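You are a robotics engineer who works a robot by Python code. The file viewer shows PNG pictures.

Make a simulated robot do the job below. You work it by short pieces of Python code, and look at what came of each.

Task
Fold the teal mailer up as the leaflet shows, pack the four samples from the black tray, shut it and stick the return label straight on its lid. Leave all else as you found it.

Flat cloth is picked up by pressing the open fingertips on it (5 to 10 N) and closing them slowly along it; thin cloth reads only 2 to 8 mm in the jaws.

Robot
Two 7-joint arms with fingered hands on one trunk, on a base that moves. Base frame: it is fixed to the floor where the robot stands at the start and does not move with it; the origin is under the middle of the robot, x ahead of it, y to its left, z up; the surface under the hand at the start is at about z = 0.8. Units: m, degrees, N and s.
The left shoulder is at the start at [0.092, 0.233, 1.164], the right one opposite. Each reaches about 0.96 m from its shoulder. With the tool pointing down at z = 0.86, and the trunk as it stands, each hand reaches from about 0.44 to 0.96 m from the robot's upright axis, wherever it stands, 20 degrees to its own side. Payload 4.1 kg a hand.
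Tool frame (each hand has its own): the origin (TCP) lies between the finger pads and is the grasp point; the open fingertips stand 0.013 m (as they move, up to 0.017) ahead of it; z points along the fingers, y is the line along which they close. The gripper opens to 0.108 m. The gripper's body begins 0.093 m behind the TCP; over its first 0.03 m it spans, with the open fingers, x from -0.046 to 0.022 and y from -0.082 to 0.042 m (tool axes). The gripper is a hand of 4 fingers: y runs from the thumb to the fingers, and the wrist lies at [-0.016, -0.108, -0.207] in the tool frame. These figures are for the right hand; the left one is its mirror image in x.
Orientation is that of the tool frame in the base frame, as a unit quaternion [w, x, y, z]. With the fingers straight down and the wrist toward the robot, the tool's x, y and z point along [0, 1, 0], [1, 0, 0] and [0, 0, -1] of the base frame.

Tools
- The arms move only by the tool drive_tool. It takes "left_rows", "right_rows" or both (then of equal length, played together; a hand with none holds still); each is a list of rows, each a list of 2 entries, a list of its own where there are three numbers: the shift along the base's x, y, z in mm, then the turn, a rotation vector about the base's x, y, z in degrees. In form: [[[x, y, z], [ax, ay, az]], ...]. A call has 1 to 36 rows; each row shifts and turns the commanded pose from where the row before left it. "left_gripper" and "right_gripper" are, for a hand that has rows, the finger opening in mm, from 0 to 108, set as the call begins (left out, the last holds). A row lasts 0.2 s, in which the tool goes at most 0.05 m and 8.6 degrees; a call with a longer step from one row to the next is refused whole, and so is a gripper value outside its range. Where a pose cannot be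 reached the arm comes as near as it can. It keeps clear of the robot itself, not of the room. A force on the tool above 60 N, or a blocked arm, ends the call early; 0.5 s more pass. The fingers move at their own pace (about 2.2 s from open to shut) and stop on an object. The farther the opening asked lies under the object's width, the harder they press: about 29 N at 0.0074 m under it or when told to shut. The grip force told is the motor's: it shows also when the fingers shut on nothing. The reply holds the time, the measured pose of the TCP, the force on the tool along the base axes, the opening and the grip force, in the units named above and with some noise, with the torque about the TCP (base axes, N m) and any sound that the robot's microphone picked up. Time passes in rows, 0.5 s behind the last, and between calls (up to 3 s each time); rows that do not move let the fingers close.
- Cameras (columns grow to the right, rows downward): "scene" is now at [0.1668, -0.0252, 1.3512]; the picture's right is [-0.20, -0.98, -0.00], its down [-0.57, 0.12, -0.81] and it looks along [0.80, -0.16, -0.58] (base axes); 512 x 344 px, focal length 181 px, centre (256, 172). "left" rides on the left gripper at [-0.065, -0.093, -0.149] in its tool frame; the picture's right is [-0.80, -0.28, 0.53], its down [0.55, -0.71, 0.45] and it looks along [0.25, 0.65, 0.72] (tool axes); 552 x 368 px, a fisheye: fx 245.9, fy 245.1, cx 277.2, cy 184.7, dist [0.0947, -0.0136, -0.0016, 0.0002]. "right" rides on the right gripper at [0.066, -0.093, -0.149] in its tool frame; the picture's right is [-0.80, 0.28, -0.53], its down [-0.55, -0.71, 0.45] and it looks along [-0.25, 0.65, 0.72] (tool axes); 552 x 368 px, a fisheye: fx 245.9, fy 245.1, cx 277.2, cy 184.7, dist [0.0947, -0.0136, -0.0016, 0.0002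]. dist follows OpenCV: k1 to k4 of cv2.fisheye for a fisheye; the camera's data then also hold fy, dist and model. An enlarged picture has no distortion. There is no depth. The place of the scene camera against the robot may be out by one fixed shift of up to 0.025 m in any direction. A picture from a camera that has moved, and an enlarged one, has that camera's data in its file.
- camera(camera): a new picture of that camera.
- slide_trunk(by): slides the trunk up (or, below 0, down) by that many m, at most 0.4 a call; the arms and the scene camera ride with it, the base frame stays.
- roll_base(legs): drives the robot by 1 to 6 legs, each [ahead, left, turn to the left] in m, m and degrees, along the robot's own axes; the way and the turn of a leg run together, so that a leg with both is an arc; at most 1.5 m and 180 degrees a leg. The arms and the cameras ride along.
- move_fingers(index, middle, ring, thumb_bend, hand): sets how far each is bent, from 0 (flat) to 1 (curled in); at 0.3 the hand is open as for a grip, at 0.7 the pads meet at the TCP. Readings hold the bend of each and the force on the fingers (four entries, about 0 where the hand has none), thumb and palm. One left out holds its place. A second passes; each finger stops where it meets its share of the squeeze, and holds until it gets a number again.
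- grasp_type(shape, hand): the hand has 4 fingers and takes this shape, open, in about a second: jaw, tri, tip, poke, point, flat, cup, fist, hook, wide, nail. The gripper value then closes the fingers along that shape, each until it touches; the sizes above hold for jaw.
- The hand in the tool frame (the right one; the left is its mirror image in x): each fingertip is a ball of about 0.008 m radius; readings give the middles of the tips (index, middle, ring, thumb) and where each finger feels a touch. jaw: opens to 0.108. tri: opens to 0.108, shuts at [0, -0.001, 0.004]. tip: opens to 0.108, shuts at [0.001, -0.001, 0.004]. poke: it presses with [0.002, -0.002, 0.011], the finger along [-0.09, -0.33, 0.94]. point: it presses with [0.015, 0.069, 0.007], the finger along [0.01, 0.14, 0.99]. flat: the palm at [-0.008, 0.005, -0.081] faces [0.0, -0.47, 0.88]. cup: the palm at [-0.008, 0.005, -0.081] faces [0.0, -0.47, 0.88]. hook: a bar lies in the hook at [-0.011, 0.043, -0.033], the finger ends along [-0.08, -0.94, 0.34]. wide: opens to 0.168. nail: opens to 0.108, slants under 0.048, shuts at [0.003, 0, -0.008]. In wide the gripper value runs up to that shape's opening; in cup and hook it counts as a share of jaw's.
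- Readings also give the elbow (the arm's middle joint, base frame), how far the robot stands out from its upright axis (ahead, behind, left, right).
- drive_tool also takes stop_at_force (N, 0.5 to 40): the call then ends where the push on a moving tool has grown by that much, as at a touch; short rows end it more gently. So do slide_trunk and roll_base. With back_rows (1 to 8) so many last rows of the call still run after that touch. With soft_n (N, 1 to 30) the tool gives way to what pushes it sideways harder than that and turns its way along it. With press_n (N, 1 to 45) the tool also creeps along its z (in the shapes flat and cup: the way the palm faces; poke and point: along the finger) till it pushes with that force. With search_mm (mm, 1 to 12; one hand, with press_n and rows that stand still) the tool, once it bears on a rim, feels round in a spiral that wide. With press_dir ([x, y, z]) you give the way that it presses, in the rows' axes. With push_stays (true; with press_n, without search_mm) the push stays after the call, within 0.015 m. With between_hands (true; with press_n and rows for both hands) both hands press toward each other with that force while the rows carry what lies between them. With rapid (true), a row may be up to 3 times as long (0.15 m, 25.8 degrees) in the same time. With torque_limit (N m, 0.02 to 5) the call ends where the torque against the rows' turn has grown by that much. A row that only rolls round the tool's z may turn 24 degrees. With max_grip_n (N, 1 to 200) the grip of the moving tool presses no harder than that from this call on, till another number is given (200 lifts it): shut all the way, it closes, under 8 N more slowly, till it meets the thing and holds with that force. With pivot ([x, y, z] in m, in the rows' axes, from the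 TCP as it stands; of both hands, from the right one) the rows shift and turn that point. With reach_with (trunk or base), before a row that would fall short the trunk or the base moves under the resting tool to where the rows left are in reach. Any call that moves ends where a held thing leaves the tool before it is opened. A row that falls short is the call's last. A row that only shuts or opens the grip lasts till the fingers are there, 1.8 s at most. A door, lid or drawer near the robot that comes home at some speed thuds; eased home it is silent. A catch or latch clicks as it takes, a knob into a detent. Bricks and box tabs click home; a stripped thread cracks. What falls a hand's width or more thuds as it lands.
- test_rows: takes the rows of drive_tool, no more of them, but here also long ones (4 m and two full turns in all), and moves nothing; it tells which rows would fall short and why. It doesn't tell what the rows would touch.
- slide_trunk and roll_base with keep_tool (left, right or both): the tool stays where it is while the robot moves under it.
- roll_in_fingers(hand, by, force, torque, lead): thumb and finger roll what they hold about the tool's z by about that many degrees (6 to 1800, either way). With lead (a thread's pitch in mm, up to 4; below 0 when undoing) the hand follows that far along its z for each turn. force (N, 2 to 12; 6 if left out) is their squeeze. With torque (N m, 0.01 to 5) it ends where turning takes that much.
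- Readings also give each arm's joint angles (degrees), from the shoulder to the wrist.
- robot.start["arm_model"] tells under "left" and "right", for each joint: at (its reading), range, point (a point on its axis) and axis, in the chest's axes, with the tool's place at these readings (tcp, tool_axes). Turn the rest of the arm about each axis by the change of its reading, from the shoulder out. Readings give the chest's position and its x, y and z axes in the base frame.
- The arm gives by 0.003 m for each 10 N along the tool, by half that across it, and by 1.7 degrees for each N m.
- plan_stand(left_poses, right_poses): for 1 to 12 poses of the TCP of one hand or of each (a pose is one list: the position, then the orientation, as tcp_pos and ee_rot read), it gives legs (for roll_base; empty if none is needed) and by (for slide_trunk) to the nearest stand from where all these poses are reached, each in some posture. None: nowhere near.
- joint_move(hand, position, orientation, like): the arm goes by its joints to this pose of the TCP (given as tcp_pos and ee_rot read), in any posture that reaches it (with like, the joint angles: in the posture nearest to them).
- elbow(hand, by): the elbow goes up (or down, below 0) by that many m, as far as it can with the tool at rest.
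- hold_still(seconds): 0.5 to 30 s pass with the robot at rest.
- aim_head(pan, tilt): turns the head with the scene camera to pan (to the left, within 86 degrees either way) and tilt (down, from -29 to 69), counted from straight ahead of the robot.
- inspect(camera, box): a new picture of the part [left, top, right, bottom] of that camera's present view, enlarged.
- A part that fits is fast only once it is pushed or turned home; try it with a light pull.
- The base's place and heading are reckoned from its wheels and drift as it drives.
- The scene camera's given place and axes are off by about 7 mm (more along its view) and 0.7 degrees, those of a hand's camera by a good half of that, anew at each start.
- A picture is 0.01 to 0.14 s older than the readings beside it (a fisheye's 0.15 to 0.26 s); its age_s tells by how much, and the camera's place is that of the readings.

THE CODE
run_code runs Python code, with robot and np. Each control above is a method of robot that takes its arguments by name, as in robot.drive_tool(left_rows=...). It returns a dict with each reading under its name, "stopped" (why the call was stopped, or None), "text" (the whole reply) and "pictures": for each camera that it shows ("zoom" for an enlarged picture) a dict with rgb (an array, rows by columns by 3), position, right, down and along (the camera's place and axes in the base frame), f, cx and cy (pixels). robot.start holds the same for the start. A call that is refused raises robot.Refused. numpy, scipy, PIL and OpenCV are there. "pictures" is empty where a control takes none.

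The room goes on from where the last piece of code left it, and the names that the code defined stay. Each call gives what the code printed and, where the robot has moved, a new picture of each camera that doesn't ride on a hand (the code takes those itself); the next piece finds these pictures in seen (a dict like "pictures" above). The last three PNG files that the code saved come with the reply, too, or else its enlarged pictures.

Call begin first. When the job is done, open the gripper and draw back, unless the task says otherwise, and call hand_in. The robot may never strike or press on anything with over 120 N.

Request:
begin()

```text
The code runs in /workdir/runs/start0.
time: 0.0
left_tcp_pos: [0.5626, -0.0024, 1.0899]
left_ee_rot: [-0.002, 0.707, 0.707, 0.0]
left_contact_force: [-0.3, -0.6, 0.1]
left_torque: [0.03, -0.01, -0.02]
left_opening: 0.1075
left_gripper_force: 0.1
left_shape: jaw
left_bend: [0.3, 0.3, 0.3, 0.3]
left_finger forces: [0.0, 0.0, 0.0, 0.0, 0.0, 0.0]
left_fingertips: [[-0.0095, 0.0606, 0.0039], [0.0103, 0.0609, 0.0028], [0.0283, 0.0619, -0.0004], [0.0061, -0.0612, 0.0013]]
left_joint angles: [89.5, 40.3, -60.6, 126.0, 65.9, -104.7, 98.0]
left_elbow: [0.4548, 0.3502, 1.2117]
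right_tcp_pos: [0.4396, -0.5117, 0.9903]
right_ee_rot: [-0.001, 0.707, 0.708, 0.002]
right_contact_force: [0.9, 0.0, -0.3]
right_torque: [-0.01, -0.02, 0.0]
right_opening: 0.1079
right_gripper_force: 0.1
right_shape: jaw
right_bend: [0.3, 0.3, 0.3, 0.3]
right_finger forces: [0.0, 0.1, 0.1, 0.0, 0.0, 0.0]
right_fingertips: [[0.0085, 0.0609, 0.004], [-0.0097, 0.0629, 0.0042], [-0.0281, 0.0625, 0.0005], [-0.007, -0.0606, 0.0013]]
right_joint angles: [9.1, 137.7, -51.9, 125.7, -2.1, 3.6, 121.5]
right_elbow: [0.0638, -0.5147, 1.4107]
trunk travel left (down, up): [-0.65, 0.29]
robot x, y, heading: [-0.0051, 0.0001, -0.1]
stands out: [0.644, 0.289, 0.415, 0.618]
chest position: [0.0039, -0.0011, 1.1427]
chest axes: [[1.0, 0.0, -0.0031], [0.0, 1.0, 0.0016], [0.0031, -0.0016, 1.0]]
head pan, tilt: [-11.6, 35.3]
at 0 s; pictures: scene
```

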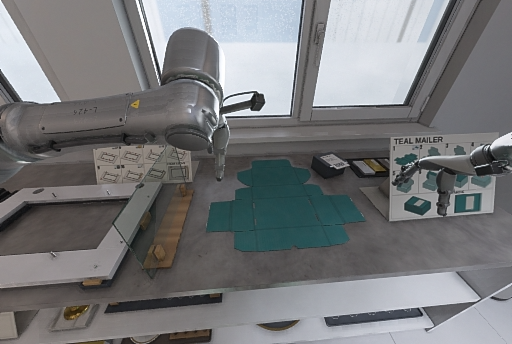

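```python
from PIL import Image
import json
def save(p,name,scale=1):
    im=Image.fromarray(p['rgb'])
    if scale!=1: im=im.resize((int(im.width*scale),int(im.height*scale)),Image.LANCZOS)
    im.save(name)
print(robot.start.keys())
print(robot.start['arm_model'])
r=robot.inspect(camera='scene',box=[380,125,510,230]); save(r['pictures']['zoom'],'a.png')
r=robot.inspect(camera='scene',box=[195,145,375,265]); save(r['pictures']['zoom'],'b.png')
r=robot.inspect(camera='scene',box=[300,140,400,200]); save(r['pictures']['zoom'],'c.png')
print({k:(v if k!='rgb' else v.shape) for k,v in r['pictures']['zoom'].items()})
```

```text
dict_keys(['stopped', 'text', 'time', 'left_tcp_pos', 'left_ee_rot', 'left_contact_force', 'left_torque', 'left_opening', 'left_gripper_force', 'left_shape', 'left_bend', 'left_finger forces', 'left_fingertips', 'left_joint angles', 'left_elbow', 'right_tcp_pos', 'right_ee_rot', 'right_contact_force', 'right_torque', 'right_opening', 'right_gripper_force', 'right_shape', 'right_bend', 'right_finger forces', 'right_fingertips', 'right_joint angles', 'right_elbow', 'trunk travel left (down, up)', 'robot x, y, heading', 'stands out', 'chest position', 'chest axes', 'head pan, tilt', 'pictures', 'arm_model'])
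{'left': {'at': [89.51, 40.33, -60.64, 126.02, 65.93, -104.67, 98.02], 'range': [[-66.0, 170.0], [-23.0, 147.0], [-147.0, 147.0], [2.0, 144.0], [-164.0, 164.0], [-115.0, 115.0], [-172.0, 172.0]], 'point': [[0.0664, 0.1675, 0.0002], [0.0881, 0.2347, 0.0208], [0.1937, 0.2782, 0.0335], [0.451, 0.3508, 0.0706], [0.4533, 0.2424, 0.0906], [0.4461, 0.0184, 0.157], [0.4794, 0.0183, 0.1133]], 'axis': [[0.0009, -0.9558, -0.294], [0.0055, -0.294, 0.9558], [-0.9192, -0.3779, -0.1109], [0.1883, -0.1741, -0.9666], [0.2607, 0.9577, -0.1218], [-0.7878, 0.1381, -0.6003], [-0.6059, 0.0016, 0.7955]], 'slides': [False, False, False, False, False, False, False], 'tcp': [0.5554, 0.0018, -0.0493], 'tool_axes': [[-0.0001, 1.0, -0.0021], [1.0, 0.0001, 0.0051], [0.0051, -0.0021, -1.0]]}, 'right': {'at': [9.11, 137.71, -51.93, 125.69, -2.09, 3.6, 121.49], 'range': [[-66.0, 170.0], [-23.0, 147.0], [-147.0, 147.0], [2.0, 144.0], [-164.0, 164.0], [-115.0, 115.0], [-172.0, 172.0]], 'point': [[0.0664, -0.1638, 0.0008], [0.0699, -0.2373, 0.0012], [0.0604, -0.3147, 0.0855], [0.0608, -0.5126, 0.269], [0.1386, -0.5459, 0.1982], [0.3244, -0.5241, 0.0581], [0.3578, -0.5242, 0.0144]], 'axis': [[-0.0009, -0.9549, 0.297], [-0.9869, -0.0471, -0.1543], [-0.0827, -0.6736, 0.7345], [0.6916, 0.4918, 0.529], [0.631, -0.0551, -0.7738], [0.6783, 0.5232, 0.5159], [0.6062, -0.0016, -0.7953]], 'slides': [False, False, False, False, False, False, False], 'tcp': [0.4338, -0.5083, -0.1482], 'tool_axes': [[0.0002, 1.0, -0.0018], [1.0, -0.0002, 0.0055], [0.0055, -0.0018, -1.0]]}}
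{'position': array([ 0.1668, -0.0252,  1.3512]), 'right': array([-2.004e-01, -9.797e-01, -9.000e-04]), 'down': array([-0.5681,  0.117 , -0.8146]), 'along': array([ 0.7982, -0.1627, -0.58  ]), 'f': 924.8, 'cx': -225.3, 'cy': 182.2, 'age_s': 0.107, 'rgb': (344, 512, 3)}
at 0 s; pictures: a.png, b.png, c.png
```

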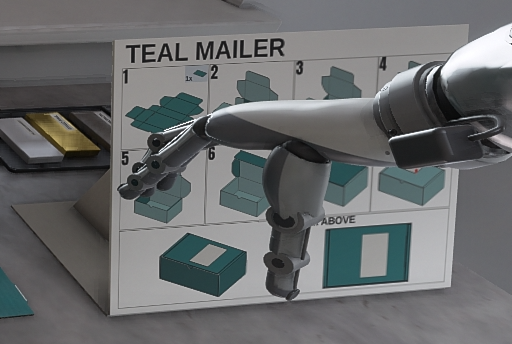

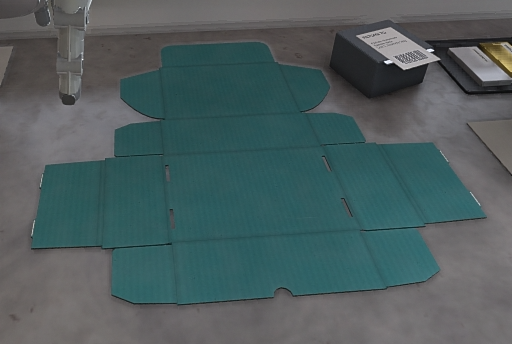

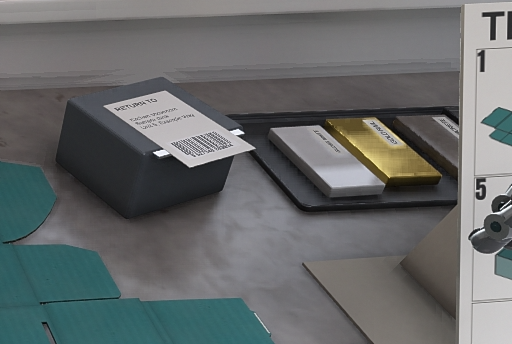

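```python
import cv2
from scipy.spatial.transform import Rotation as Rot
for c in ['left','right']:
    r=robot.camera(camera=c); p=r['pictures'][c]; save(p,c+'.png',1.5)
    print({k:(v if k!='rgb' else v.shape) for k,v in p.items()})
print(r['text'])
```

```text
{'position': array([ 0.4709, -0.0671,  1.2376]), 'right': array([-0.2861, -0.797 , -0.532 ]), 'down': array([-0.7064,  0.5505, -0.4448]), 'along': array([ 0.6475,  0.2485, -0.7205]), 'f': 245.9, 'cx': 277.2, 'cy': 184.7, 'fy': 245.1, 'dist': array([ 0.0947, -0.0136, -0.0016,  0.0002]), 'model': 'fisheye', 'age_s': 0.185, 'rgb': (368, 552, 3)}
{'position': array([ 0.3456, -0.447 ,  1.1386]), 'right': array([ 0.2833, -0.7976,  0.5326]), 'down': array([-0.706 , -0.5492, -0.4471]), 'along': array([ 0.6491, -0.2494, -0.7187]), 'f': 245.9, 'cx': 277.2, 'cy': 184.7, 'fy': 245.1, 'dist': array([ 0.0947, -0.0136, -0.0016,  0.0002]), 'model': 'fisheye', 'age_s': 0.217, 'rgb': (368, 552, 3)}
taken
at 0 s; pictures: left.png, right.png
```

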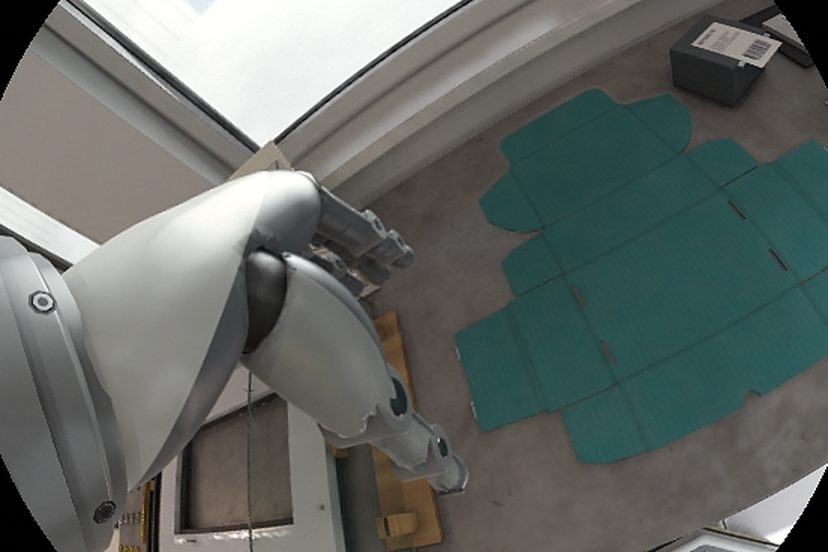

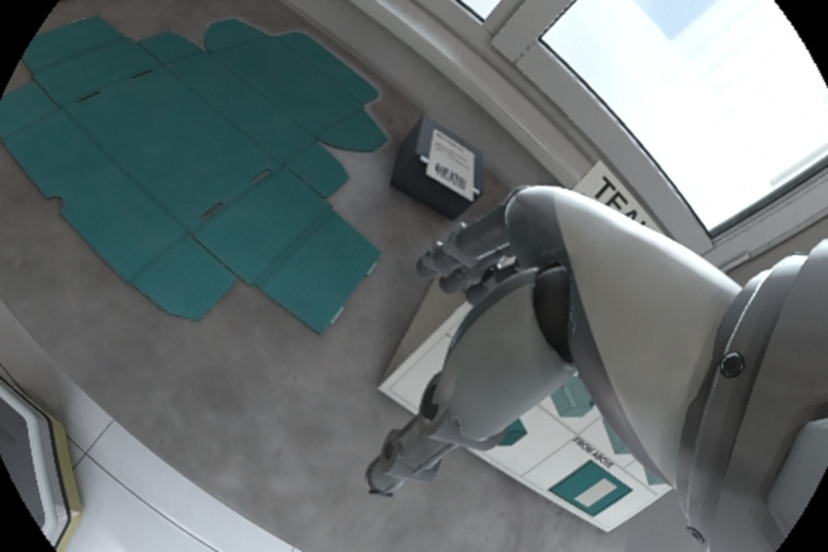

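```python
def ray(p,u,v):
    fy=p.get('fy',p['f'])
    x=(u-p['cx'])/p['f']; y=(v-p['cy'])/fy
    if p.get('model')=='fisheye':
        td=np.hypot(x,y); k=p['dist']; t=td
        for _ in range(20):
            f=t*(1+k[0]*t**2+k[1]*t**4+k[2]*t**6+k[3]*t**8)-td
            df=1+3*k[0]*t**2+5*k[1]*t**4+7*k[2]*t**6+9*k[3]*t**8
            t-=f/df
        if td<1e-9: d=np.array([0,0,1.])
        else: d=np.array([x/td*np.sin(t),y/td*np.sin(t),np.cos(t)])
    else: d=np.array([x,y,1.])
    w=d[0]*np.array(p['right'])+d[1]*np.array(p['down'])+d[2]*np.array(p['along'])
    return w/np.linalg.norm(w)
def onz(p,u,v,z):
    d=ray(p,u,v); o=np.array(p['position']); return o+d*(z-o[2])/d[2]
def onplane(p,u,v,p0,n):
    d=ray(p,u,v); o=np.array(p['position']); return o+d*np.dot(np.array(p0)-o,n)/np.dot(d,n)
def proj(p,X):
    X=np.array(X,float)-np.array(p['position'])
    x,y,z=X@np.array(p['right']),X@np.array(p['down']),X@np.array(p['along'])
    fy=p.get('fy',p['f'])
    if p.get('model')=='fisheye':
        r=np.hypot(x,y); t=np.arctan2(r,z); k=p['dist']
        td=t*(1+k[0]*t**2+k[1]*t**4+k[2]*t**6+k[3]*t**8)
        return np.stack([p['cx']+p['f']*td*x/np.maximum(r,1e-9),p['cy']+fy*td*y/np.maximum(r,1e-9)],-1)
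    return np.stack([p['cx']+p['f']*x/z,p['cy']+fy*y/z],-1)
def tri(obs):
    A=np.zeros((3,3));b=np.zeros(3)
    for p,u,v in obs:
        d=ray(p,u,v);M=np.eye(3)-np.outer(d,d);A+=M;b+=M@np.array(p['position'])
    X=np.linalg.solve(A,b)
    return X,[np.linalg.norm(np.cross(ray(p,u,v),X-np.array(p['position']))) for p,u,v in obs]
def q2R(q): return Rot.from_quat([q[1],q[2],q[3],q[0]])
def R2q(R):
    q=R.as_quat(); return [q[3],q[0],q[1],q[2]]
ST={'r':robot.start}
def upd(r):
    if 'left_tcp_pos' in r: ST['r']=r
    return r
def pose(h):
    r=ST['r']; return np.array(r[h+'_tcp_pos']),q2R(r[h+'_ee_rot'])
def brief(r=None,hs=('left','right')):
    r=r or ST['r']
    print('t',r['time'],'stopped:',r['stopped'])
    for h in hs:
        print(' ',h,'pos',r[h+'_tcp_pos'],'q',r[h+'_ee_rot'],'F',r[h+'_contact_force'],'open',r[h+'_opening'],'grip',r[h+'_gripper_force'])
def mkrows(p0,R0,p1,R1,step=0.04,astep=8,n=None):
    d=np.array(p1)-p0; rv=(R1*R0.inv()).as_rotvec(degrees=True)
    if n is None: n=max(1,int(np.ceil(np.linalg.norm(d)/step)),int(np.ceil(np.linalg.norm(rv)/astep)))
    return [[list(map(float,d*1000/n)),list(map(float,rv/n))] for _ in range(n)]
Z=[[0,0,0],[0,0,0]]
def go(h,p=None,R=None,step=0.04,astep=8,grip=None,show=True,**kw):
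    p0,R0=pose(h)
    if p is None: p=p0
    if R is None: R=R0
    rows=mkrows(p0,R0,p,R,step,astep)
    while rows:
        a={h+'_rows':rows[:36]}; rows=rows[36:]
        if grip is not None: a[h+'_gripper']=grip
        r=upd(robot.drive_tool(**a,**kw))
        if r['stopped']: break
    if show: brief(r,(h,))
    return r
RD=q2R([0,0.70711,0.70711,0])
r=go('right',[0.36,-0.50,1.16])
print(r['text']); print(r['pictures'].keys())
r=robot.inspect(camera='scene',box=[380,125,510,230]); save(r['pictures']['zoom'],'a.png',2)
```

```text
t 2.3 stopped: None
  right pos [0.3597, -0.4987, 1.1615] q [-0.001, 0.707, 0.708, 0.002] F [0.4, -0.5, 0.6] open 0.1079 grip 0.2
time: 2.3
left_tcp_pos: [0.5626, -0.0024, 1.09]
left_ee_rot: [-0.002, 0.707, 0.707, 0.0]
left_contact_force: [0.5, 0.3, 0.0]
left_torque: [0.01, 0.0, 0.01]
left_opening: 0.1075
left_gripper_force: 0.1
left_shape: jaw
left_bend: [0.3, 0.3, 0.3, 0.3]
left_finger forces: [0.1, 0.0, 0.1, 0.0, 0.1, 0.0]
left_fingertips: [[-0.0095, 0.0606, 0.0039], [0.0103, 0.0609, 0.0028], [0.0283, 0.0619, -0.0004], [0.0061, -0.0612, 0.0013]]
left_joint angles: [89.5, 40.3, -60.7, 125.9, 66.0, -104.6, 97.9]
left_elbow: [0.4548, 0.3502, 1.2117]
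right_tcp_pos: [0.3597, -0.4987, 1.1615]
right_ee_rot: [-0.001, 0.707, 0.708, 0.002]
right_contact_force: [0.4, -0.5, 0.6]
right_torque: [0.02, 0.0, 0.0]
right_opening: 0.1079
right_gripper_force: 0.2
right_shape: jaw
right_bend: [0.3, 0.3, 0.3, 0.3]
right_finger forces: [0.0, 0.0, 0.1, 0.0, 0.1, 0.0]
right_fingertips: [[0.0085, 0.0609, 0.004], [-0.0097, 0.0629, 0.0042], [-0.0281, 0.0625, 0.0005], [-0.007, -0.0606, 0.0013]]
right_joint angles: [54.4, 146.9, -60.7, 117.7, -44.5, 46.9, 165.9]
right_elbow: [-0.0853, -0.4908, 1.38]
right joints allow a turn about the tool's z of: [0.0, -120.0]
trunk travel left (down, up): [-0.65, 0.29]
robot x, y, heading: [-0.0051, 0.0001, -0.1]
stands out: [0.644, 0.289, 0.415, 0.627]
chest position: [0.0022, -0.001, 1.1435]
chest axes: [[1.0, 0.0, -0.0026], [0.0, 1.0, 0.0016], [0.0026, -0.0016, 1.0]]
head pan, tilt: [-11.6, 35.3]
dict_keys([])
at 2 s; pictures: scene, a.png
```

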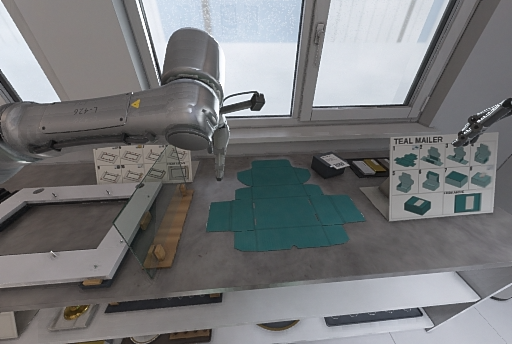

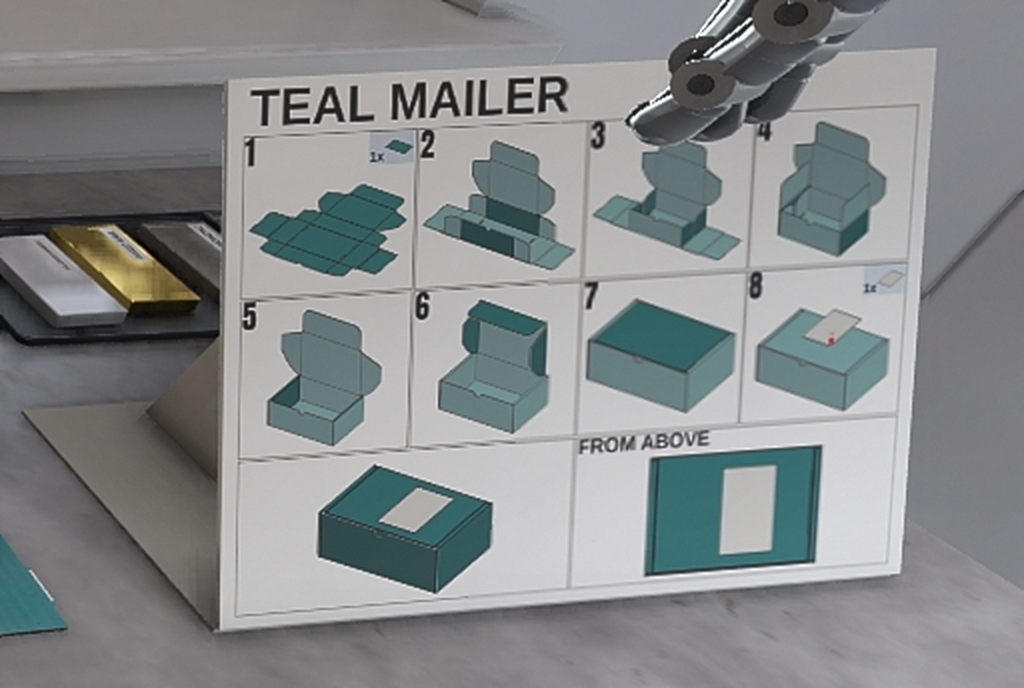

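```python
r=robot.inspect(camera='scene',box=[392,140,452,180]); save(r['pictures']['zoom'],'a.png',2)
r=robot.inspect(camera='scene',box=[440,138,500,178]); save(r['pictures']['zoom'],'b.png',2)
r=robot.inspect(camera='scene',box=[390,165,450,205]); save(r['pictures']['zoom'],'c.png',2)
```

```text
at 2 s; pictures: a.png, b.png, c.png
```

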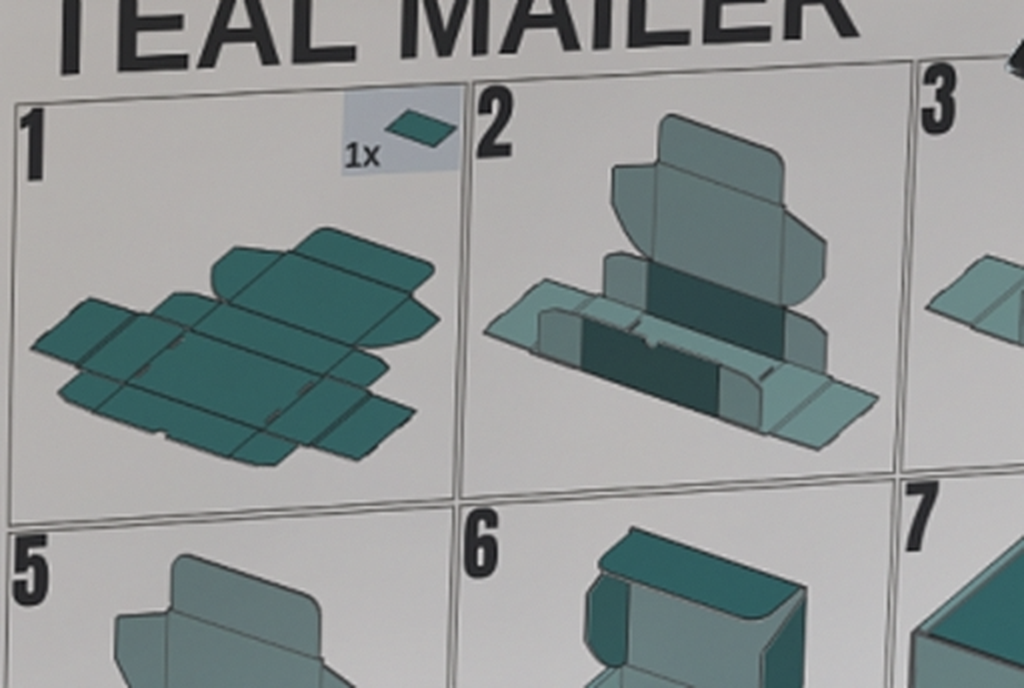

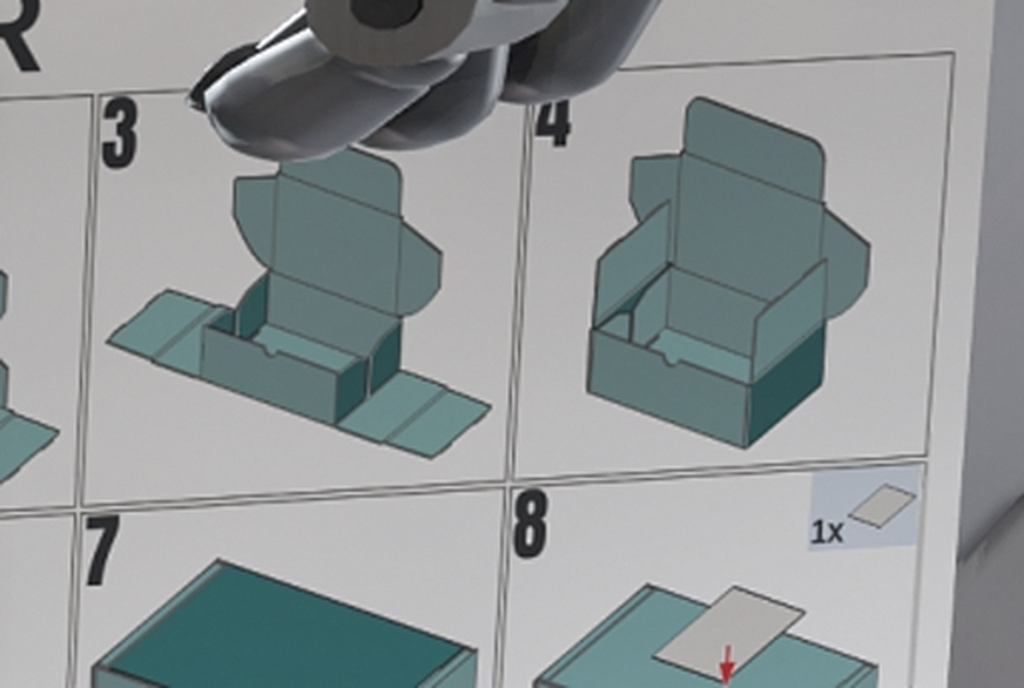

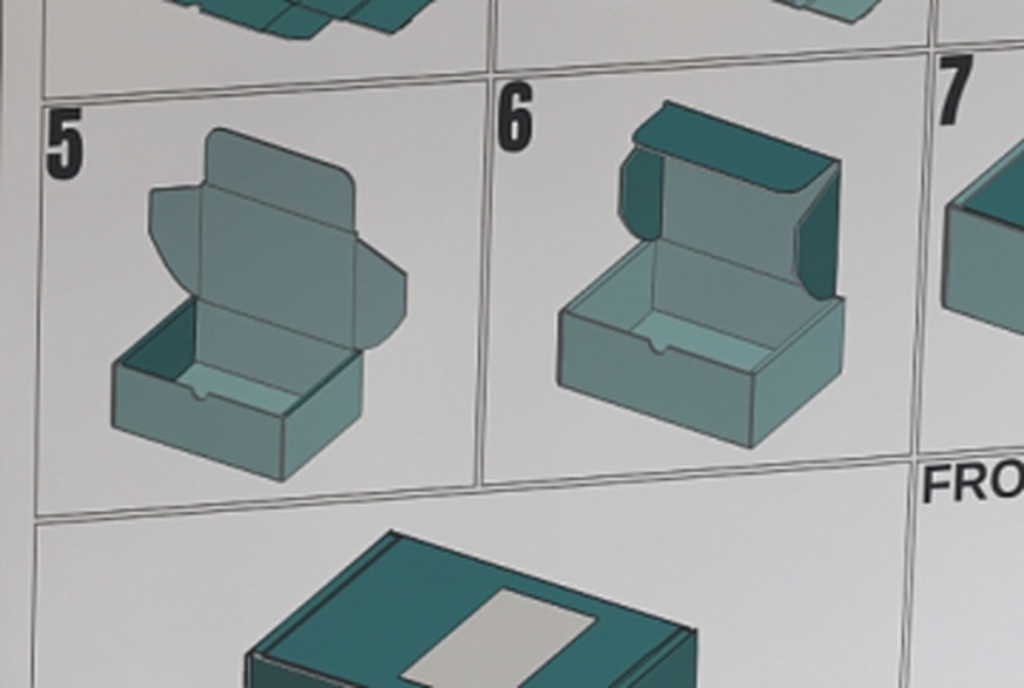

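```python
r=robot.inspect(camera='scene',box=[440,162,500,202]); save(r['pictures']['zoom'],'a.png',2)
r=robot.inspect(camera='scene',box=[435,185,495,225]); save(r['pictures']['zoom'],'b.png',2)
r=robot.inspect(camera='scene',box=[390,185,450,225]); save(r['pictures']['zoom'],'c.png',2)
```

```text
at 2 s; pictures: a.png, b.png, c.png
```

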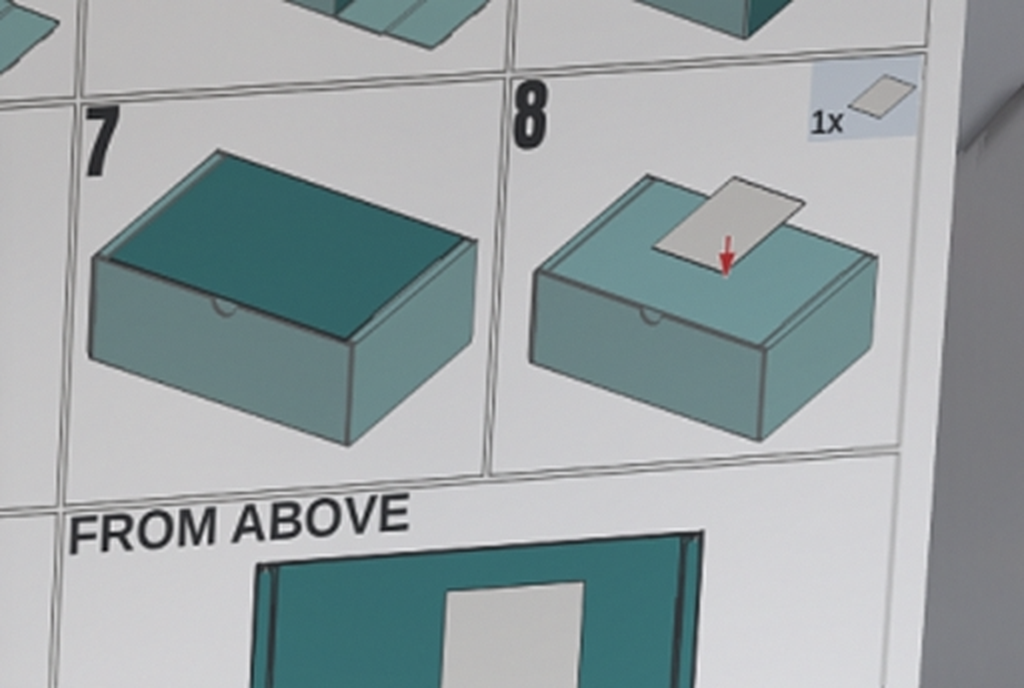

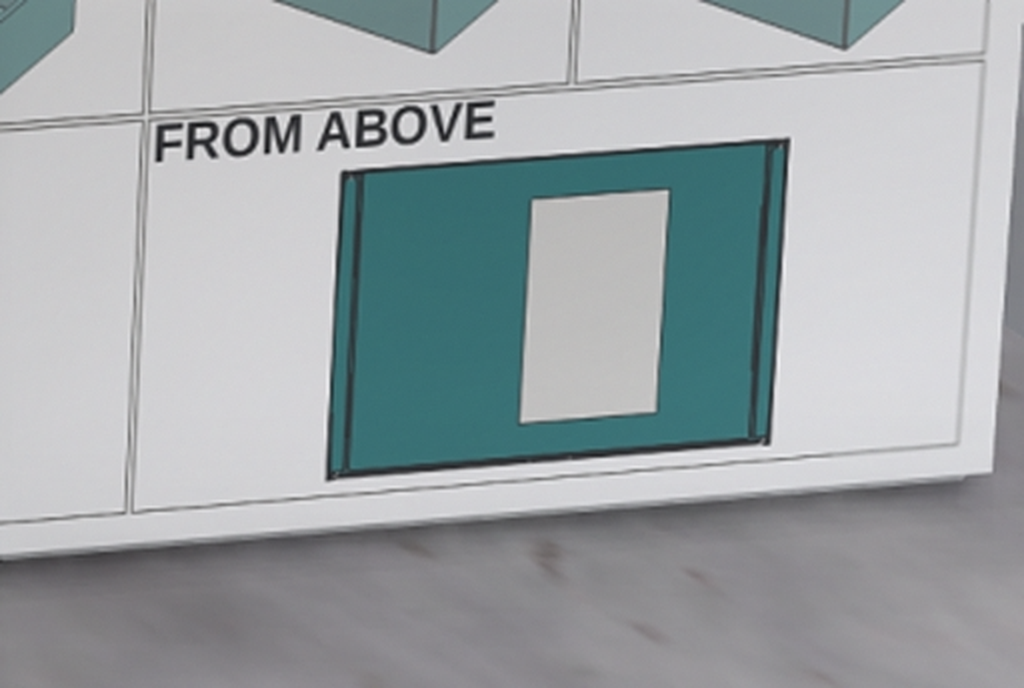

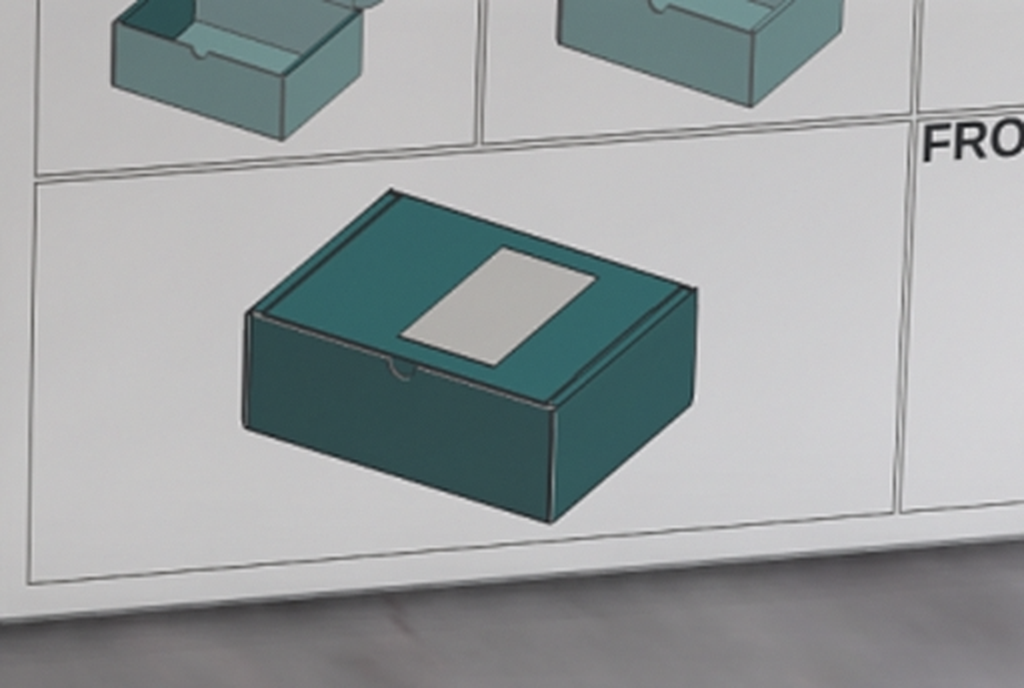

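```python
from PIL import ImageDraw
def ortho(p,x0,x1,y0,y1,z,res=0.0006,grid=0.05,name=None):
    xs=np.arange(x1,x0,-res); ys=np.arange(y1,y0,-res)
    X,Y=np.meshgrid(xs,ys,indexing='ij')
    P=np.stack([X,Y,np.full_like(X,z)],-1)
    uv=proj(p,P).astype(np.float32)
    im=cv2.remap(p['rgb'],uv[...,0]-0.5*HALF,uv[...,1]-0.5*HALF,cv2.INTER_CUBIC)
    I=Image.fromarray(im); D=ImageDraw.Draw(I)
    if grid:
        for x in np.arange(np.ceil(x0/grid)*grid,x1,grid):
            v=(x1-x)/res; D.line([(0,v),(12,v)],fill=(255,255,0)); D.text((14,v-5),'%.2f'%x,fill=(255,255,0))
            for y in np.arange(np.ceil(y0/grid)*grid,y1,grid):
                u=(y1-y)/res; D.line([(u-3,v),(u+3,v)],fill=(255,255,0)); D.line([(u,v-3),(u,v+3)],fill=(255,255,0))
        for y in np.arange(np.ceil(y0/grid)*grid,y1,grid):
            u=(y1-y)/res; D.text((u-10,2),'%.2f'%y,fill=(255,255,0))
    if name: I.save(name)
    return I
HALF=0
def zoom(cam,box,name=None,scale=2):
    p=robot.inspect(camera=cam,box=box)['pictures']['zoom']
    if name: save(p,name,scale)
    return p
def cam(c,name=None,scale=2):
    p=robot.camera(camera=c)['pictures'][c]
    if name: save(p,name,scale)
    return p
pz=zoom('scene',[195,145,375,265])
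ortho(pz,0.4,1.0,-0.5,0.1,0.8,name='a.png')
pl=cam('left'); pr=cam('right','c.png')
ortho(pl,0.4,1.0,-0.5,0.1,0.8,name='b.png')
```

```text
at 2 s; pictures: a.png, c.png, b.png
```

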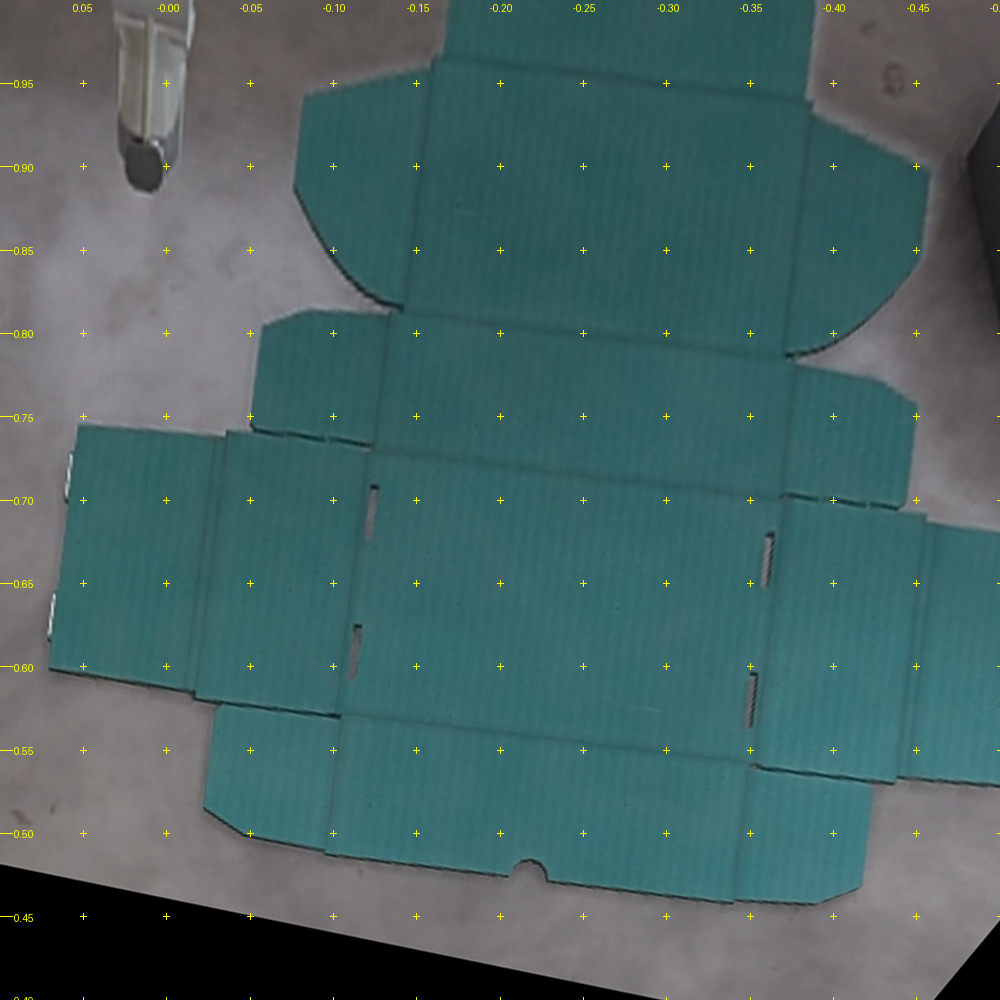

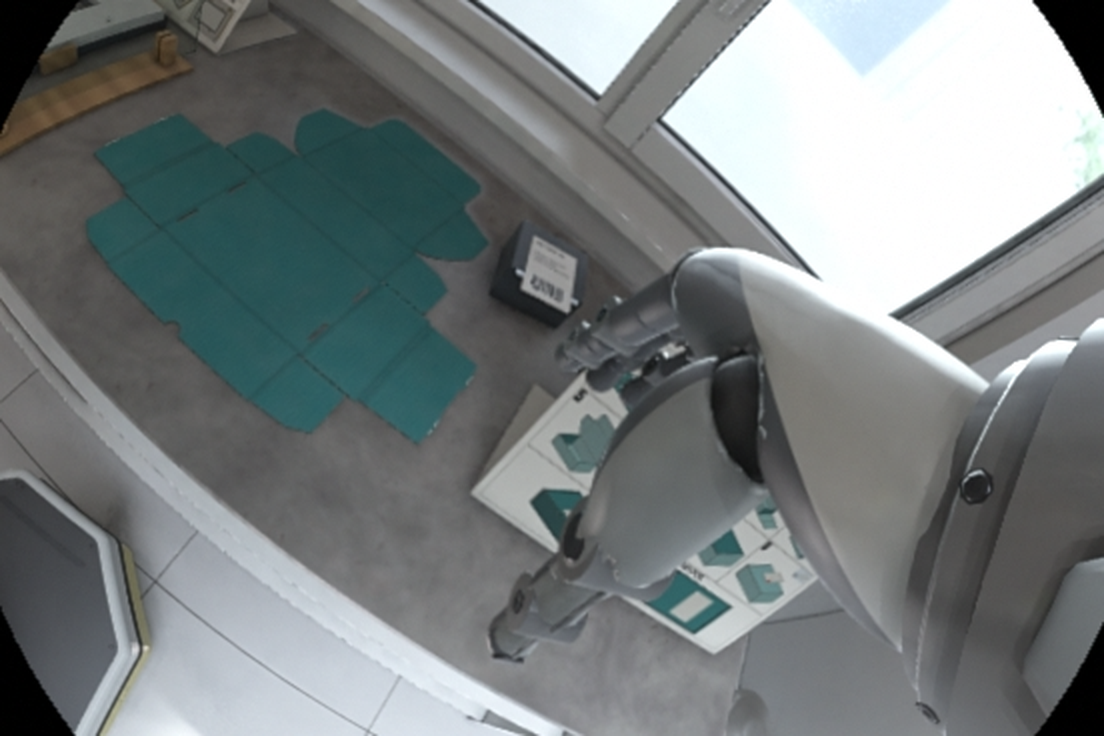

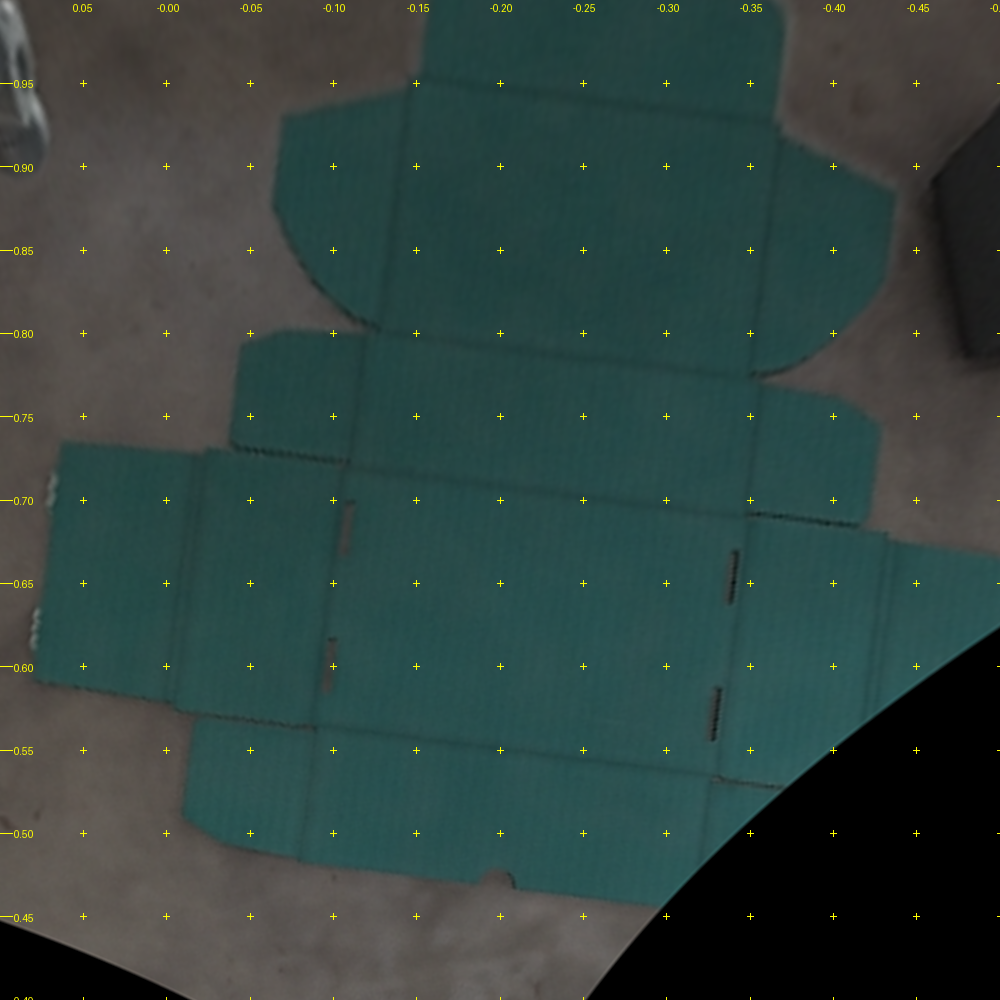

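```python
ps=cam('scene','a.png')
ortho(ps,0.2,1.25,-1.2,0.6,0.8,res=0.0015,grid=0.1,name='b.png')
pz=zoom('scene',[300,140,400,200],'c.png')
```

```text
at 2 s; pictures: a.png, b.png, c.png
```

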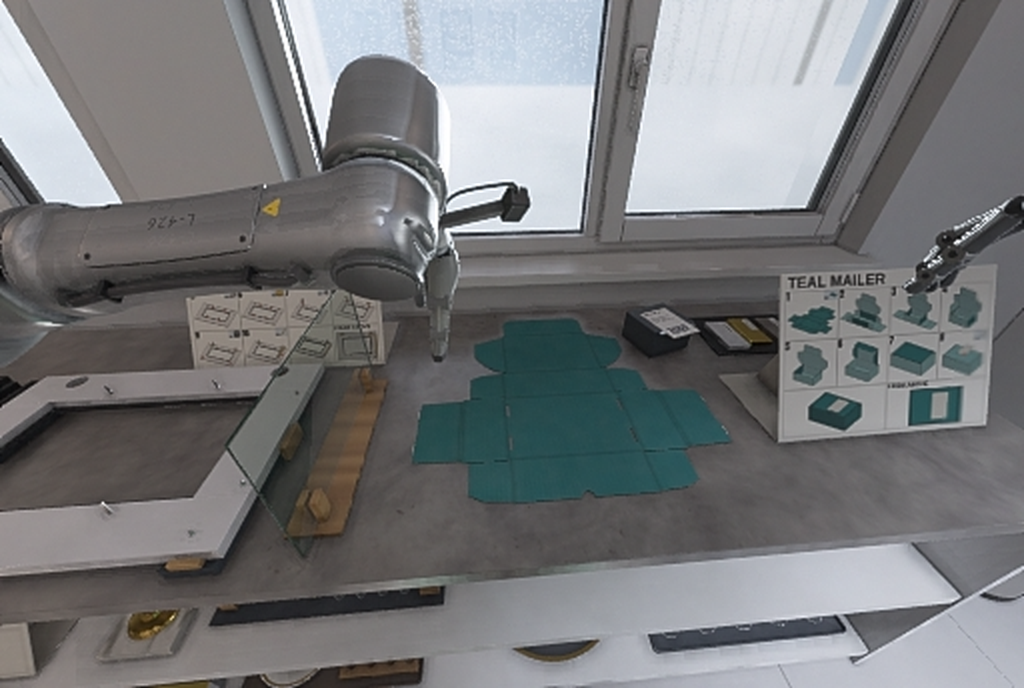

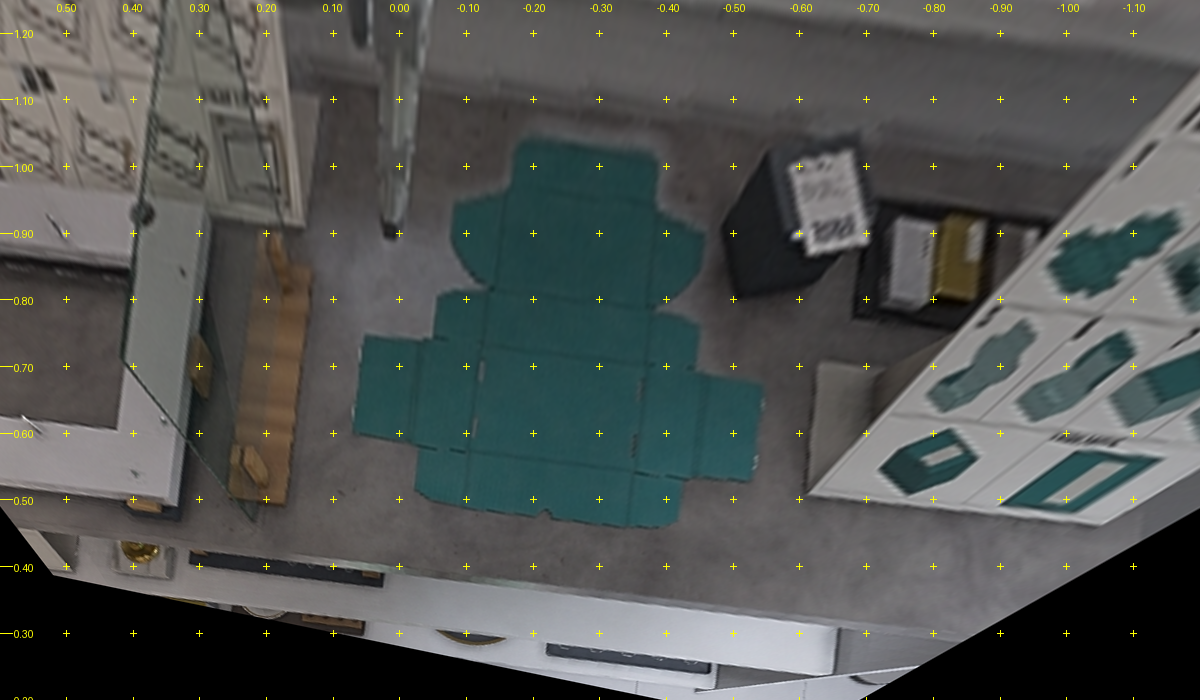

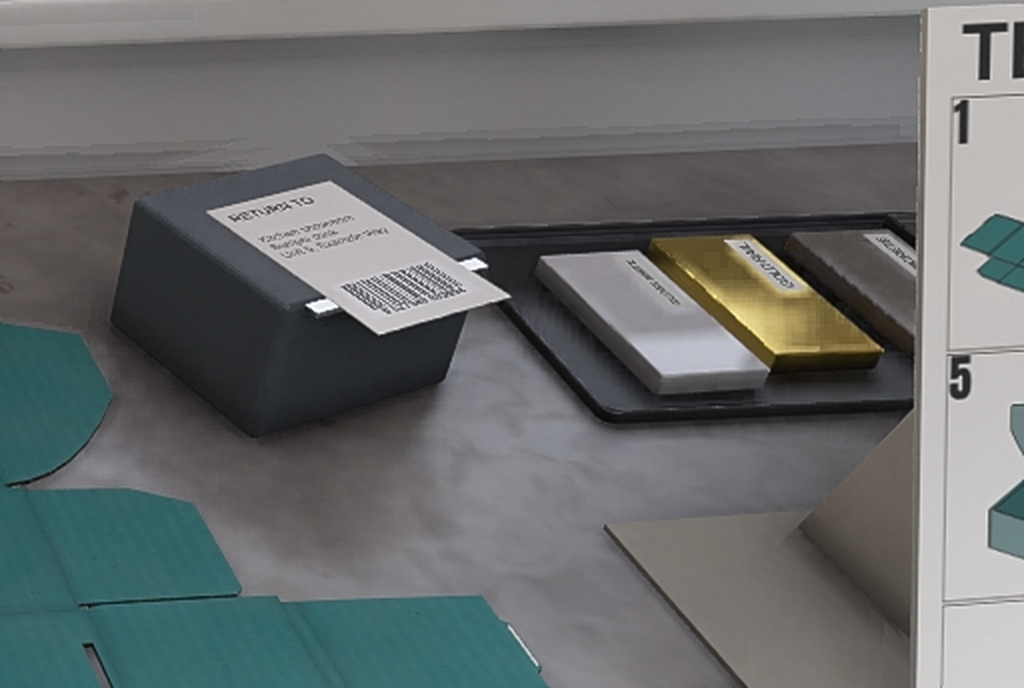

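```python
import time
r=upd(robot.roll_base(legs=[[0.0,0,-6.7],[-0.005,-0.15,0]]))
print(r['text'])
r=upd(robot.aim_head(pan=0,tilt=45))
```

```text
time: 4.9
left_tcp_pos: [0.536, -0.2167, 1.0901]
left_ee_rot: [-0.001, 0.748, 0.664, 0.0]
left_contact_force: [0.5, 0.4, 0.4]
left_torque: [0.0, 0.01, 0.0]
left_opening: 0.1075
left_gripper_force: 0.1
left_shape: jaw
left_bend: [0.3, 0.3, 0.3, 0.3]
left_finger forces: [0.0, 0.0, 0.0, 0.0, 0.0, 0.0]
left_fingertips: [[-0.0095, 0.0606, 0.0039], [0.0103, 0.0609, 0.0028], [0.0283, 0.0619, -0.0004], [0.0061, -0.0612, 0.0013]]
left_joint angles: [89.5, 40.4, -60.6, 125.9, 66.0, -104.6, 97.9]
left_elbow: [0.4716, 0.1442, 1.2138]
right_tcp_pos: [0.275, -0.6842, 1.1615]
right_ee_rot: [-0.001, 0.748, 0.664, 0.0]
right_contact_force: [0.1, 0.1, -0.1]
right_torque: [-0.02, 0.01, 0.04]
right_opening: 0.1079
right_gripper_force: 0.0
right_shape: jaw
right_bend: [0.3, 0.3, 0.3, 0.3]
right_finger forces: [0.1, 0.0, 0.0, 0.0, 0.0, 0.1]
right_fingertips: [[0.0085, 0.0609, 0.004], [-0.0097, 0.0629, 0.0042], [-0.0281, 0.0625, 0.0005], [-0.007, -0.0606, 0.0013]]
right_joint angles: [54.4, 147.0, -60.6, 117.8, -44.5, 46.9, 165.9]
right_elbow: [-0.1672, -0.6278, 1.3832]
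trunk travel left (down, up): [-0.65, 0.29]
robot x, y, heading: [-0.0234, -0.1473, -6.8]
stands out: [0.644, 0.289, 0.416, 0.625]
chest position: [-0.0206, -0.1508, 1.1437]
chest axes: [[0.9931, -0.1176, -0.0024], [0.1176, 0.9931, 0.001], [0.0023, -0.0013, 1.0]]
head pan, tilt: [-11.6, 35.3]
at 6 s; pictures: scene
```

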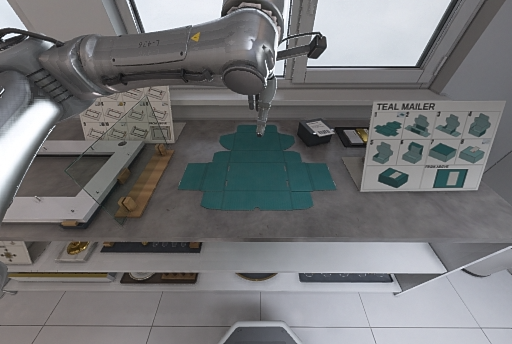

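```python
AM=robot.start['arm_model']
def fk(h,q,chest=None):
    m=AM[h]; R=np.eye(3); t=np.zeros(3); pts=[]; axs=[]
    for i in range(7):
        p=np.array(m['point'][i]); a=np.array(m['axis'][i]); a=a/np.linalg.norm(a)
        pts.append(R@p+t); axs.append(R@a)
        Ri=Rot.from_rotvec(a*np.radians(q[i]-m['at'][i])).as_matrix()
        t=t+R@(p-Ri@p); R=R@Ri
    tcp=R@np.array(m['tcp'])+t; T=R@np.array(m['tool_axes']).T
    r=ST['r']; C=np.array(r['chest axes']).T; c=np.array(r['chest position'])
    if chest is not None: c,C=chest
    return C@tcp+c, C@T, np.array(pts)@C.T+c, np.array(axs)@C.T
for h in ['left','right']:
    p,T,pts,ax=fk(h,ST['r'][h+'_joint angles']); print(h,p,ST['r'][h+'_tcp_pos']); print(T.round(3)); print(pts.round(3))
print(ST['r']['chest axes'])
```

```text
left [ 0.53140802 -0.21486005  1.09227624] [0.5356, -0.2172, 1.0898]
[[ 0.118  0.993  0.   ]
 [ 0.993 -0.118  0.001]
 [ 0.001  0.    -1.   ]]
[[ 0.065  0.007  1.144]
 [ 0.095  0.071  1.165]
 [ 0.205  0.102  1.177]
 [ 0.469  0.144  1.214]
 [ 0.459  0.036  1.233]
 [ 0.426 -0.186  1.299]
 [ 0.459 -0.19   1.255]]
right [ 0.27100303 -0.68423082  1.16387966] [0.2746, -0.6863, 1.1614]
[[ 0.119  0.993  0.001]
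 [ 0.993 -0.119  0.002]
 [ 0.002  0.001 -1.   ]]
[[ 0.026 -0.322  1.144]
 [ 0.035 -0.394  1.153]
 [-0.032 -0.458  1.22 ]
 [-0.167 -0.628  1.381]
 [-0.072 -0.683  1.388]
 [ 0.161 -0.688  1.371]
 [ 0.194 -0.692  1.327]]
[[0.9931, -0.1176, -0.0026], [0.1176, 0.9931, 0.0015], [0.0024, -0.0018, 1.0]]
at 6 s; pictures: none, as the robot has not moved
```

```python
YAW=-6.8; ORG=np.array([0.625,-0.222,0.0])
def RW(): return Rot.from_euler('z',YAW,degrees=True)
def B(u,v,z): return ORG+RW().apply([u,v,z])
def Wc(p): return RW().inv().apply(np.array(p)-ORG)
def Wd(d): return RW().inv().apply(np.array(d))
def ori(yaw=0,pitch=0,roll=0):
    # yaw: direction of tool y in W (0 = ahead); pitch>0 swings fingers(z) toward that direction; roll about that direction
    return RW()*Rot.from_euler('z',yaw,degrees=True)*Rot.from_euler('x',roll,degrees=True)*Rot.from_euler('y',-pitch,degrees=True)*RD
print(ori(0,30).as_matrix().round(2))
def jm(h,p,R,like=None):
    kw={} if like is None else {'like':like}
    r=upd(robot.joint_move(hand=h,position=list(map(float,p)),orientation=list(map(float,R2q(R))),**kw)); brief(r,(h,)); print('  joints',r[h+'_joint angles'],'elbow W',Wc(r[h+'_elbow']).round(3)); return r
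def test(h,p,R):
    p0,R0=pose(h); rows=mkrows(p0,R0,p,R,0.1,20)
    r=robot.test_rows(**{h+'_rows':rows}); print(r['text']); return r
test('left',B(-0.12,0.16,1.1),ori(-60))
test('right',B(-0.12,-0.16,1.1),ori(60))
```

```text
[[ 0.12  0.86  0.5 ]
 [ 0.99 -0.1  -0.06]
 [ 0.    0.5  -0.87]]
every row is in reach
left fingertips at the last pose, as now bent (base frame): [[0.539, -0.107, 1.097], [0.557, -0.099, 1.097], [0.574, -0.093, 1.101], [0.506, 0.012, 1.099]]
every row is in reach
right fingertips at the last pose, as now bent (base frame): [[0.517, -0.313, 1.095], [0.533, -0.323, 1.095], [0.547, -0.334, 1.099], [0.457, -0.42, 1.097]]
at 6 s; pictures: scene
```

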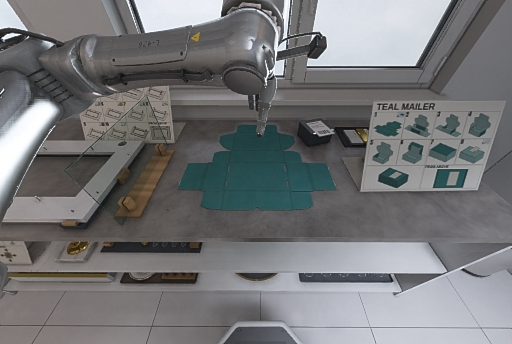

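```python
ps2=cam('scene','a.png')
X,e=tri([(ps,114,223),(ps2,68,167)]); print('glass near top',Wc(X),e)
X,e=tri([(ps,390,137.5),(ps2,373,101.5)]); print('leaflet TL',Wc(X),e)
X,e=tri([(ps,498,132.5),(ps2,506,101)]); print('leaflet TR',Wc(X),e)
for n,uv in dict(leafBL=(360,191),leafBR=(477,191),standback=(342,158),glassfoot=(140,218),edge=(256,241),back=(240,119)).items(): print(n,Wc(onz(ps2,*uv,0.8)).round(3))
```

```text
glass near top [-0.2123734   0.40735233  1.05782824] [np.float64(0.005902255495214858), np.float64(0.005902255495214946)]
leaflet TL [ 0.06200111 -0.37138119  1.08571328] [np.float64(0.0013408645795540157), np.float64(0.0013408645795541876)]
leaflet TR [ 0.07087793 -0.79805052  1.08390597] [np.float64(0.00046869571989176413), np.float64(0.00046869571989166964)]
leafBL [-0.064 -0.396  0.8  ]
leafBR [-0.064 -0.835  0.8  ]
standback [ 0.126 -0.392  0.8  ]
glassfoot [-0.179  0.381  0.8  ]
edge [-0.257 -0.005  0.8  ]
back [0.477 0.09  0.8  ]
at 6 s; pictures: a.png
```

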